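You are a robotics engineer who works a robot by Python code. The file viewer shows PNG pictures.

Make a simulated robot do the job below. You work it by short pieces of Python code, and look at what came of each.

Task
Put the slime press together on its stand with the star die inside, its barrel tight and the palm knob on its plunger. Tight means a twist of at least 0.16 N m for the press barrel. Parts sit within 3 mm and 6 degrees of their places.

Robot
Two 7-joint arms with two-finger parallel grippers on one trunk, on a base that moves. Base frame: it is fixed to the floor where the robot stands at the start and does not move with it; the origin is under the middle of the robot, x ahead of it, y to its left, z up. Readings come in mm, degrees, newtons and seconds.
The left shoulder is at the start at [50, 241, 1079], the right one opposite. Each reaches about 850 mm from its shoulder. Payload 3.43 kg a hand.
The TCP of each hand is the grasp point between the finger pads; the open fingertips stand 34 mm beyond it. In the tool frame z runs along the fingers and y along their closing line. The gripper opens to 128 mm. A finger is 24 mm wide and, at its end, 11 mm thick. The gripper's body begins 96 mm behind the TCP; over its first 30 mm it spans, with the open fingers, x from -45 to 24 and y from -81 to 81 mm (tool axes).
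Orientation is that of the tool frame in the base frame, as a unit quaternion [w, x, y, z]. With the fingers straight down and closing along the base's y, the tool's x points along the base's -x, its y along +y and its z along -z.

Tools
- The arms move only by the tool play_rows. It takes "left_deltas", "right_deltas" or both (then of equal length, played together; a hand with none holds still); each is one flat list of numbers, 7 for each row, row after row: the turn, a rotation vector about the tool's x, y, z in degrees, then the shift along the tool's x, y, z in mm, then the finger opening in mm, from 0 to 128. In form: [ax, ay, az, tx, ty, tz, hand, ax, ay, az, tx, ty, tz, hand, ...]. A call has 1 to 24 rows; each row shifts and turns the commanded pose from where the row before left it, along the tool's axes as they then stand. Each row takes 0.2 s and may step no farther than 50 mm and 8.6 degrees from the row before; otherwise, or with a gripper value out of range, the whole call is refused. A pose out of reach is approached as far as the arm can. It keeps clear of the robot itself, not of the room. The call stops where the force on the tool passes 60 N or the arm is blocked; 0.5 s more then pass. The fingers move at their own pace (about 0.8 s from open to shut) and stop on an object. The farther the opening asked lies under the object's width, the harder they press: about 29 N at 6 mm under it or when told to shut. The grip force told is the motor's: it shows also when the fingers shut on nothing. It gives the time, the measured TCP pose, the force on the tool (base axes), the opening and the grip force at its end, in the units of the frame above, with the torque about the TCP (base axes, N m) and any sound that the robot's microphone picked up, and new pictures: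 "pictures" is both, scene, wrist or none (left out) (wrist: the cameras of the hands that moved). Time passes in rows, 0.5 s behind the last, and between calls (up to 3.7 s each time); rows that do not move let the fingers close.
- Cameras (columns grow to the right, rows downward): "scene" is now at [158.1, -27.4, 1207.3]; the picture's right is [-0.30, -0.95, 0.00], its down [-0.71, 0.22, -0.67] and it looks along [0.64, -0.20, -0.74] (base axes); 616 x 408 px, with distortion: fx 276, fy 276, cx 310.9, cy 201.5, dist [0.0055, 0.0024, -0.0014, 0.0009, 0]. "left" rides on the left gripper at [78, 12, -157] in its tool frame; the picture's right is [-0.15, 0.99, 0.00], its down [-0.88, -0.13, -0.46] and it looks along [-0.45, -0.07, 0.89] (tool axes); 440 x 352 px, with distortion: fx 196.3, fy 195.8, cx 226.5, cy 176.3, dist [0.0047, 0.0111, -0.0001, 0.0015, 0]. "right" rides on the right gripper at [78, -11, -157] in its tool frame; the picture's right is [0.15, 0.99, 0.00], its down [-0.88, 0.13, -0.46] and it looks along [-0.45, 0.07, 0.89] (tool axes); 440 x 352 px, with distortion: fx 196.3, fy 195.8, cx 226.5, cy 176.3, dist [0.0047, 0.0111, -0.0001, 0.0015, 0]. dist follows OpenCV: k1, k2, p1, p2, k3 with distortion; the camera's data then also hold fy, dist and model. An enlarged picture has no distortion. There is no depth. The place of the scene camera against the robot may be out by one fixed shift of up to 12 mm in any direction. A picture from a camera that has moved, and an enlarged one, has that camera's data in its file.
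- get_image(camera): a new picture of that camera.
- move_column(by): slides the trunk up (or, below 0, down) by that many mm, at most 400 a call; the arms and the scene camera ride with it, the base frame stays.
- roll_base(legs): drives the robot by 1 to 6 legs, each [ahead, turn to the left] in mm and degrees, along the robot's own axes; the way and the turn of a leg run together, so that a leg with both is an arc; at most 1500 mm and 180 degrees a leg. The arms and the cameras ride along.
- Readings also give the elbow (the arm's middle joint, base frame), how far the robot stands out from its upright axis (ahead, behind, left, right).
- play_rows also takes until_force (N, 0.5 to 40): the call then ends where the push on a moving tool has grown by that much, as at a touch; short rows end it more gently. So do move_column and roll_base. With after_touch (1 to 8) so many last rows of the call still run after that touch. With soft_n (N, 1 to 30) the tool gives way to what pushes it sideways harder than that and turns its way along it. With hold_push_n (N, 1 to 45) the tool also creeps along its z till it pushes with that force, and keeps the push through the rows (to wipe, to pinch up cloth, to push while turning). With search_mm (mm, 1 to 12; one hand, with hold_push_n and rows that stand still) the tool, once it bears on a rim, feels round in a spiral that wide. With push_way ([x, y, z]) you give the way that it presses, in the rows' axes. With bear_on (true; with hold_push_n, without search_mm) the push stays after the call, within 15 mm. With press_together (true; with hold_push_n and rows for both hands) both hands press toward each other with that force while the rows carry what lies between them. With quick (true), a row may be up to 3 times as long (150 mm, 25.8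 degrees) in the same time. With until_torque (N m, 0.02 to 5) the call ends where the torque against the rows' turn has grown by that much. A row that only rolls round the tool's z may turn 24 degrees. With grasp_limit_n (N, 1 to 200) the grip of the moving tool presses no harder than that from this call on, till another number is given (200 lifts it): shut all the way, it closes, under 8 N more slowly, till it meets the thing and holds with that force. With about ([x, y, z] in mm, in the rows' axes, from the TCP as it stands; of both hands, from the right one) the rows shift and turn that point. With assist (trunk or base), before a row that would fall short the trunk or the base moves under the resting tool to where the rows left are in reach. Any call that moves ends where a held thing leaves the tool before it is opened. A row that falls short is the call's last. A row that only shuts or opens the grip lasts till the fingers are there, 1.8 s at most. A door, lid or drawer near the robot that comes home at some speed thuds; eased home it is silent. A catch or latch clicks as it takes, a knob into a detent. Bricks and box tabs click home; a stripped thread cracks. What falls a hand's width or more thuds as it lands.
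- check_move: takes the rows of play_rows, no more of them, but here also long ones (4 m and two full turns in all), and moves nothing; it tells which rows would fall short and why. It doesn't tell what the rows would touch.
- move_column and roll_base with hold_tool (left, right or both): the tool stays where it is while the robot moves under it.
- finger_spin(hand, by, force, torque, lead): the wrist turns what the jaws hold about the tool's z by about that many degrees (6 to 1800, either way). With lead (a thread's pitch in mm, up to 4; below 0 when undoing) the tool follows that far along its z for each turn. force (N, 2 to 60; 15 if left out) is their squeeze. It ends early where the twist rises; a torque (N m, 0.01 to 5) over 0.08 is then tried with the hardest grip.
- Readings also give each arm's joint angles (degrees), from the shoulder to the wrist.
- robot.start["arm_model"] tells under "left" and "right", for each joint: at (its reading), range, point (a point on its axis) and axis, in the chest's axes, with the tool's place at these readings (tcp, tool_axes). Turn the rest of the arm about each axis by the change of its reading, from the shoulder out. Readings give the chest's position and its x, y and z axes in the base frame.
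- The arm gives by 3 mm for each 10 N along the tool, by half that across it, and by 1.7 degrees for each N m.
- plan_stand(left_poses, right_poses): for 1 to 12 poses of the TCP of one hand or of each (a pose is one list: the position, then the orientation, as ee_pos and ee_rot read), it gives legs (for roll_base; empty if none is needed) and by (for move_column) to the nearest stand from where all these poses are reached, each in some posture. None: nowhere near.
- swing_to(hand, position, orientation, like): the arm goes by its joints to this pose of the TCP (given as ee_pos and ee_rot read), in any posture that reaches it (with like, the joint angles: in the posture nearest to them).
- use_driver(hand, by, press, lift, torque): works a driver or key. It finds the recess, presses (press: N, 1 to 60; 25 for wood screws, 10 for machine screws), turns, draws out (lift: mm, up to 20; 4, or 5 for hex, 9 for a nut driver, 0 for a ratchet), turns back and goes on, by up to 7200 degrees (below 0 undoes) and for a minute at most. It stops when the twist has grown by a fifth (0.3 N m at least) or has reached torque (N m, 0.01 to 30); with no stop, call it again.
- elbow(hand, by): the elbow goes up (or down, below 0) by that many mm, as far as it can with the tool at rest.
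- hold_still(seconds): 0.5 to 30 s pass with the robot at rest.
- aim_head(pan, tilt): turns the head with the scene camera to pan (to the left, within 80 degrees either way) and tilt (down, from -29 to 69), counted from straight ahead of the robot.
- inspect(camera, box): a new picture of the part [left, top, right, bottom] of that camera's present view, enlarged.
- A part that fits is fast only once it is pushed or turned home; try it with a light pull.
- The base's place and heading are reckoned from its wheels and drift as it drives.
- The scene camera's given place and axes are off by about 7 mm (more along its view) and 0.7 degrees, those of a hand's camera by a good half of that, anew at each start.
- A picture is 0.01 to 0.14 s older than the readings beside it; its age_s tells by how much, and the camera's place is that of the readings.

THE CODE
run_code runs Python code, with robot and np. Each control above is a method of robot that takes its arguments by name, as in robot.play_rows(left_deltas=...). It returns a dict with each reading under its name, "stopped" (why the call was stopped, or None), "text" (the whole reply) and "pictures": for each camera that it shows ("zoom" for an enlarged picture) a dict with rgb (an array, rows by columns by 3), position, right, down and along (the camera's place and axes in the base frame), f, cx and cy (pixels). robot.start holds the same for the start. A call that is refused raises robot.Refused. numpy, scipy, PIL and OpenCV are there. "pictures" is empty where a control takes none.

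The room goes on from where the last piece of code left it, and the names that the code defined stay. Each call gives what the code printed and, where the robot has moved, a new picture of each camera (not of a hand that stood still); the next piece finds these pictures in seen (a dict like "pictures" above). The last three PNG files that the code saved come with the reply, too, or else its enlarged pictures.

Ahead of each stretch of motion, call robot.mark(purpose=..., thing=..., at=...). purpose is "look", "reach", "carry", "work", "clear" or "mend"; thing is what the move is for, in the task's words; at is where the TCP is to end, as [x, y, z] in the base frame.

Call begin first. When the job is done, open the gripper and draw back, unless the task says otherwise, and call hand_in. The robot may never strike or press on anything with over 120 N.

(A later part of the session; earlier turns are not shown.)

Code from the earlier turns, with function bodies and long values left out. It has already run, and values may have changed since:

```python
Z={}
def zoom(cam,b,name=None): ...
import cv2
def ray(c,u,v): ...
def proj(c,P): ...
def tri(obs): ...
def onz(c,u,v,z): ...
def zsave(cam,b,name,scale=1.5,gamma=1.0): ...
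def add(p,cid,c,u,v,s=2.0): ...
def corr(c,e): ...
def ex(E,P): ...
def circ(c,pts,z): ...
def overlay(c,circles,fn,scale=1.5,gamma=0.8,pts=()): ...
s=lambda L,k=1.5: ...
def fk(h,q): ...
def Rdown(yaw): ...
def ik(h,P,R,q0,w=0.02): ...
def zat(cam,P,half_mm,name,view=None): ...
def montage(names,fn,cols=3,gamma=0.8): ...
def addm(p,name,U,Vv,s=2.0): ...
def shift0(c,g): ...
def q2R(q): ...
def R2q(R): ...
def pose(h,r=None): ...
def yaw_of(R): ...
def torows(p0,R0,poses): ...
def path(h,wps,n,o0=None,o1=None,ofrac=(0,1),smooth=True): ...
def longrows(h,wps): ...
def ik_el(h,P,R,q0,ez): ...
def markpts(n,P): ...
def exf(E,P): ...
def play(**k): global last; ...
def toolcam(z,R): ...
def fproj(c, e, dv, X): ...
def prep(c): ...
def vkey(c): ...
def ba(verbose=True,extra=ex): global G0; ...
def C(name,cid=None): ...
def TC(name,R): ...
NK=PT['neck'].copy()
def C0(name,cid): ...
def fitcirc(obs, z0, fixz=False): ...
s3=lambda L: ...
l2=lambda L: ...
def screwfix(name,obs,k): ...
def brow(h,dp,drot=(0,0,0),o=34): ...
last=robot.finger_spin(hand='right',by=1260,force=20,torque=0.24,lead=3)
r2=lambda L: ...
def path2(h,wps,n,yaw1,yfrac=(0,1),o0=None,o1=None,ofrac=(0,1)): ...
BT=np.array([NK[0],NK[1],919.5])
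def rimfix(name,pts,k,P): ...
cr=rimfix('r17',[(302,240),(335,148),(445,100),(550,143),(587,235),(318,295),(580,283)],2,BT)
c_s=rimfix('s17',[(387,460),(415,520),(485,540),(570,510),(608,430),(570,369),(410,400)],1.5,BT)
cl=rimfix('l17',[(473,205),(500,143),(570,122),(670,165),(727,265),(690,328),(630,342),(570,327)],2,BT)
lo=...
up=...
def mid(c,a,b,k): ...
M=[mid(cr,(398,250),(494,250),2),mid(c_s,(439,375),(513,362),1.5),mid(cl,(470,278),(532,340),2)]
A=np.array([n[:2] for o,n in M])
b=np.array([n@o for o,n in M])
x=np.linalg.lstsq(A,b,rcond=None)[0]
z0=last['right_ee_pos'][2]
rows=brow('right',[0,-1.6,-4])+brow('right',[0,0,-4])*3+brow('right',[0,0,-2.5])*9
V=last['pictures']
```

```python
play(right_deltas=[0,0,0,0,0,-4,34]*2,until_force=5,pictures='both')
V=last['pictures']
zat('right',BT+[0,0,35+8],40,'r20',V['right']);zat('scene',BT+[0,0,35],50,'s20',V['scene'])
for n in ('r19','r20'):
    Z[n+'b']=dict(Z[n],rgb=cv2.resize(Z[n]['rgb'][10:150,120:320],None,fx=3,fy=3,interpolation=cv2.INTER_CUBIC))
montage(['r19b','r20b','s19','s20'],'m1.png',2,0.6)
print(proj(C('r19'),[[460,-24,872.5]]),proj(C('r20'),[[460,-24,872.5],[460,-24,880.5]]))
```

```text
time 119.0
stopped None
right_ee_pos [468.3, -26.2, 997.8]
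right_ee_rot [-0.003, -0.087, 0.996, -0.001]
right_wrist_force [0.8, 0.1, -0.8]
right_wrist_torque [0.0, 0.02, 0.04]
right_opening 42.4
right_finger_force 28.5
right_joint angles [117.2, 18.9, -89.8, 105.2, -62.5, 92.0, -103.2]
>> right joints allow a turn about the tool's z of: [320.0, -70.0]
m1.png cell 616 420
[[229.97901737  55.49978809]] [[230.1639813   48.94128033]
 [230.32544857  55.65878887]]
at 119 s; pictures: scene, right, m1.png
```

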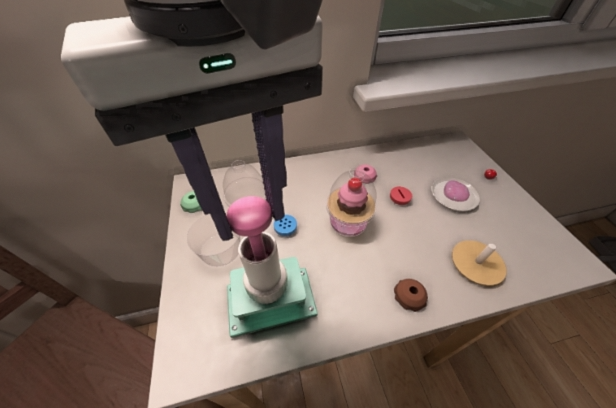

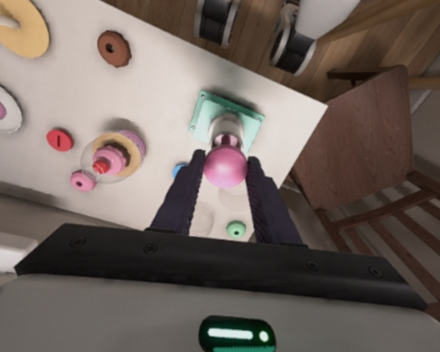

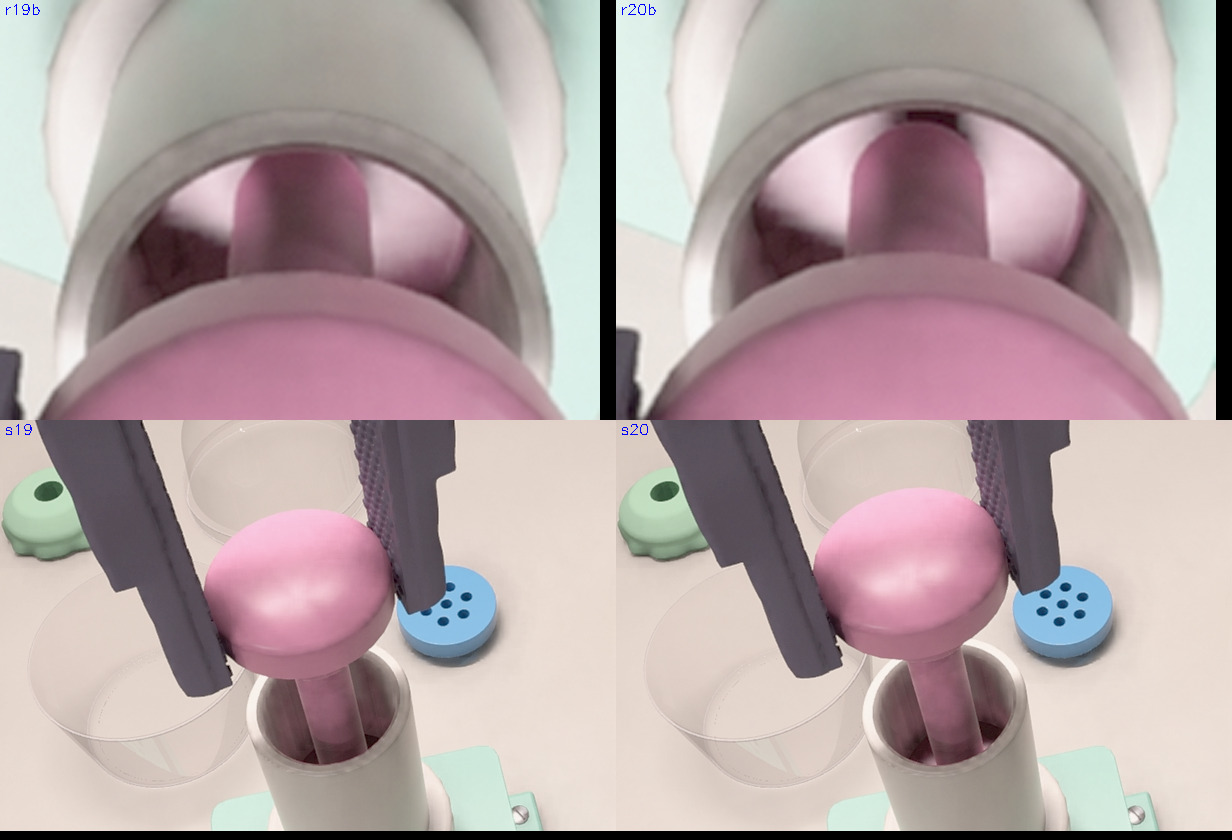

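```python
robot.mark(purpose='carry',thing='plunger',at=[NK[0],NK[1],991.])
play(right_deltas=[0,0,0,0,0,3,34]*2+[0,0,0,0,0,1.5,34]*5,until_force=4,pictures='none')
assert last['right_ee_pos'][2]<993.5
robot.mark(purpose='clear',thing='palm knob',at=[455,-240,1060.])
play(right_deltas=[0,0,0,0,0,0,66],pictures='none')
rr=path2('right',[[468,-27,1030],[465,-70,1056],[455,-240,1060]],9,10,o0=66)
t=robot.check_move(right_deltas=rr)['text'];print(t)
play(right_deltas=rr,pictures='both')
V=last['pictures']
zat('scene',[467,-24,885],115,'s21',V['scene']);zat('right',[467,-24,900],100,'r21',V['right']);zat('left',[467,-24,900],100,'l21')
cs=[(NK[0],NK[1],824,58),(BT[0],BT[1],BT[2],43.5),(BT[0],BT[1],961.5,43.5)]
overlay(C('s21'),cs,'o1.png',1.6,0.8);overlay(C('r21'),cs,'o2.png',2,0.8);overlay(C('l21'),cs,'o3.png',2,0.8)
```

```text
time 120.8
stopped stopped in row 6 (right hand): the force on the tool changed by as much as was asked; the commanded pose now lies on the row's line, as far along as the tool got
right_ee_pos [468.0, -25.5, 991.4]
right_ee_rot [-0.002, -0.087, 0.996, -0.001]
right_wrist_force [0.6, 0.5, 0.0]
right_wrist_torque [0.04, -0.01, 0.01]
right_opening 42.4
right_finger_force 28.1
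right_joint angles [116.4, 19.0, -90.1, 105.9, -63.4, 91.3, -102.8]
>> right joints allow a turn about the tool's z of: [320.0, -70.0]
>> stopped in row 6 (right hand): the force on the tool changed by as much as was asked; the commanded pose now lies on the row's line, as far along as the tool got
time 121.5
stopped None
right_ee_pos [468.0, -25.5, 991.4]
right_ee_rot [-0.002, -0.087, 0.996, -0.001]
right_wrist_force [0.9, -0.7, 0.0]
right_wrist_torque [-0.01, 0.02, 0.01]
right_opening 66.6
right_finger_force 0.0
right_joint angles [116.4, 19.0, -90.1, 105.9, -63.4, 91.3, -102.8]
>> right joints allow a turn about the tool's z of: [320.0, -70.0]
right max step 36.3 mm 0.3 deg
every row is in reach
time 123.8
stopped None
right_ee_pos [454.5, -239.3, 1059.3]
right_ee_rot [-0.001, -0.087, 0.996, 0.001]
right_wrist_force [0.3, 0.2, -0.4]
right_wrist_torque [0.02, 0.02, -0.02]
right_opening 66.6
right_finger_force 0.0
right_joint angles [124.5, 56.5, -87.1, 115.6, -57.6, 109.0, -124.8]
>> right joints allow a turn about the tool's z of: [310.0, -50.0]
at 124 s; pictures: scene, right, o1.png, o2.png, o3.png
```

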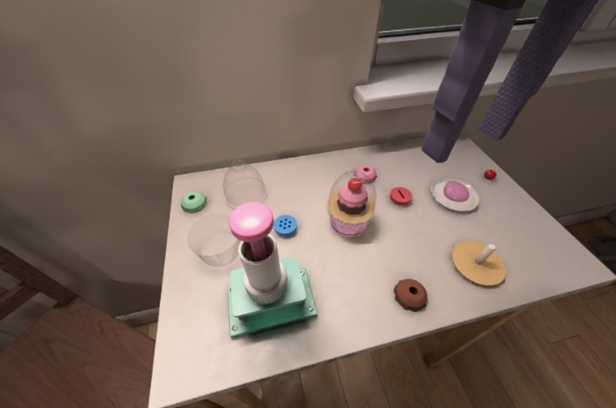

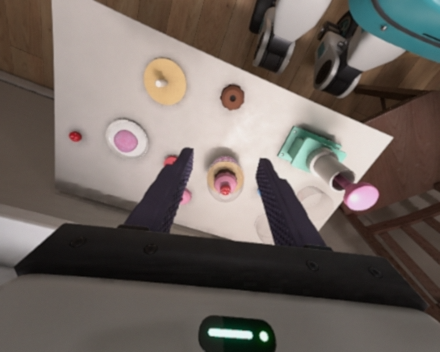

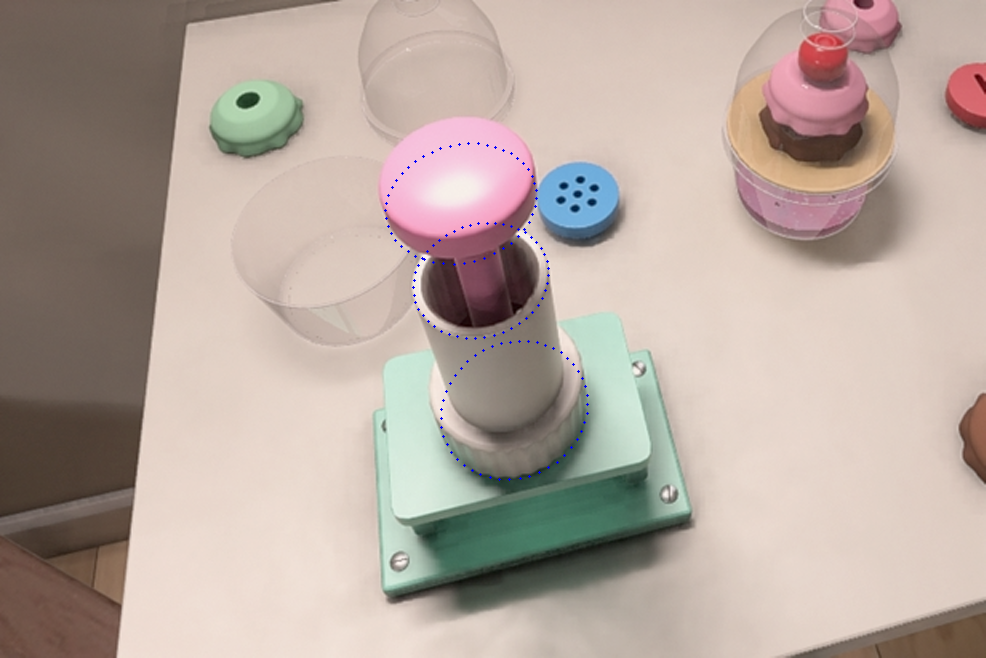

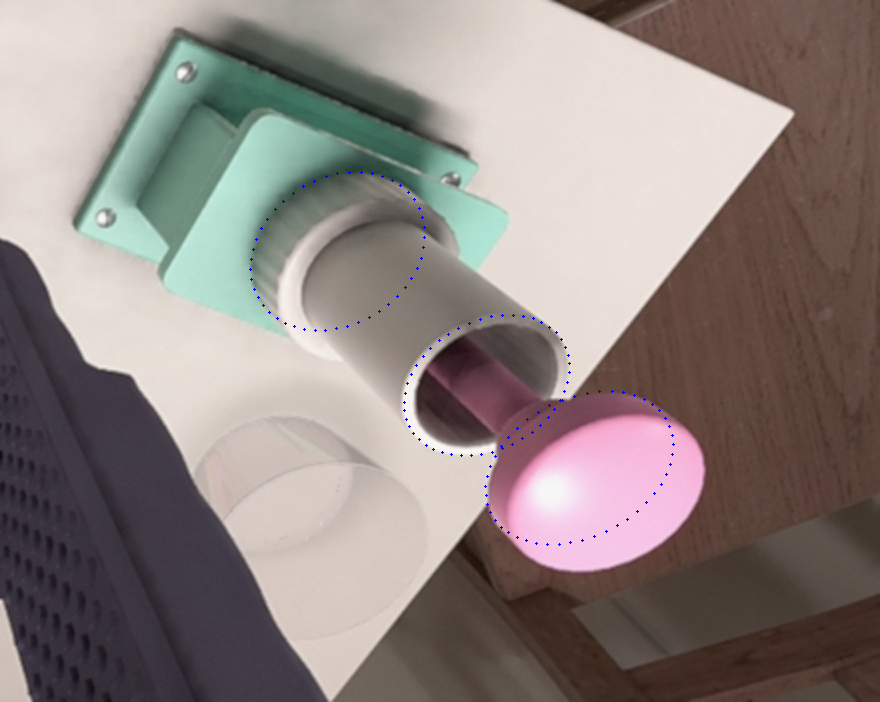

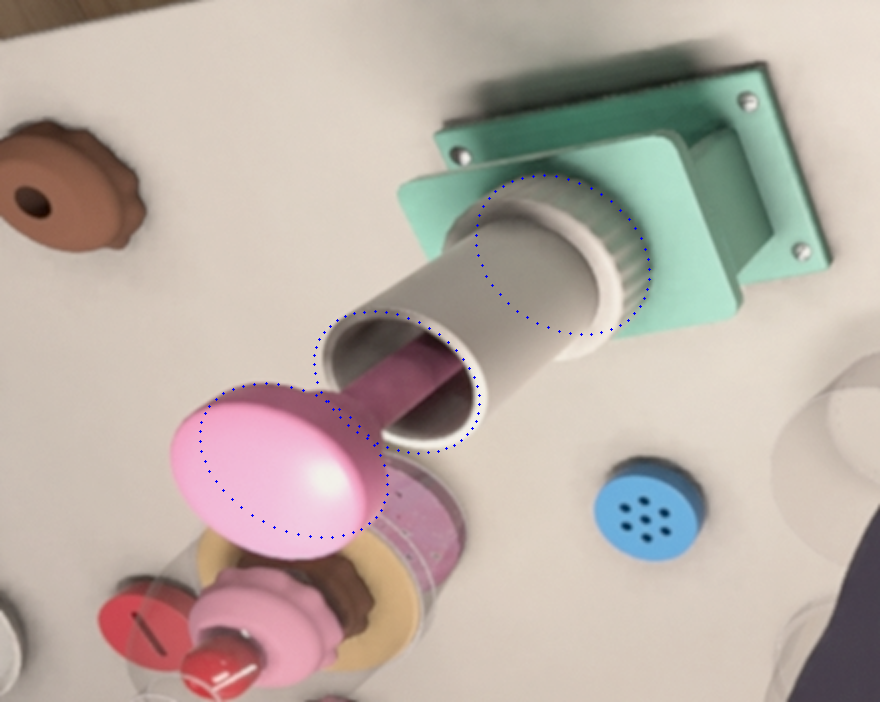

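Request:
hand_in()

```text
Handed in.
```

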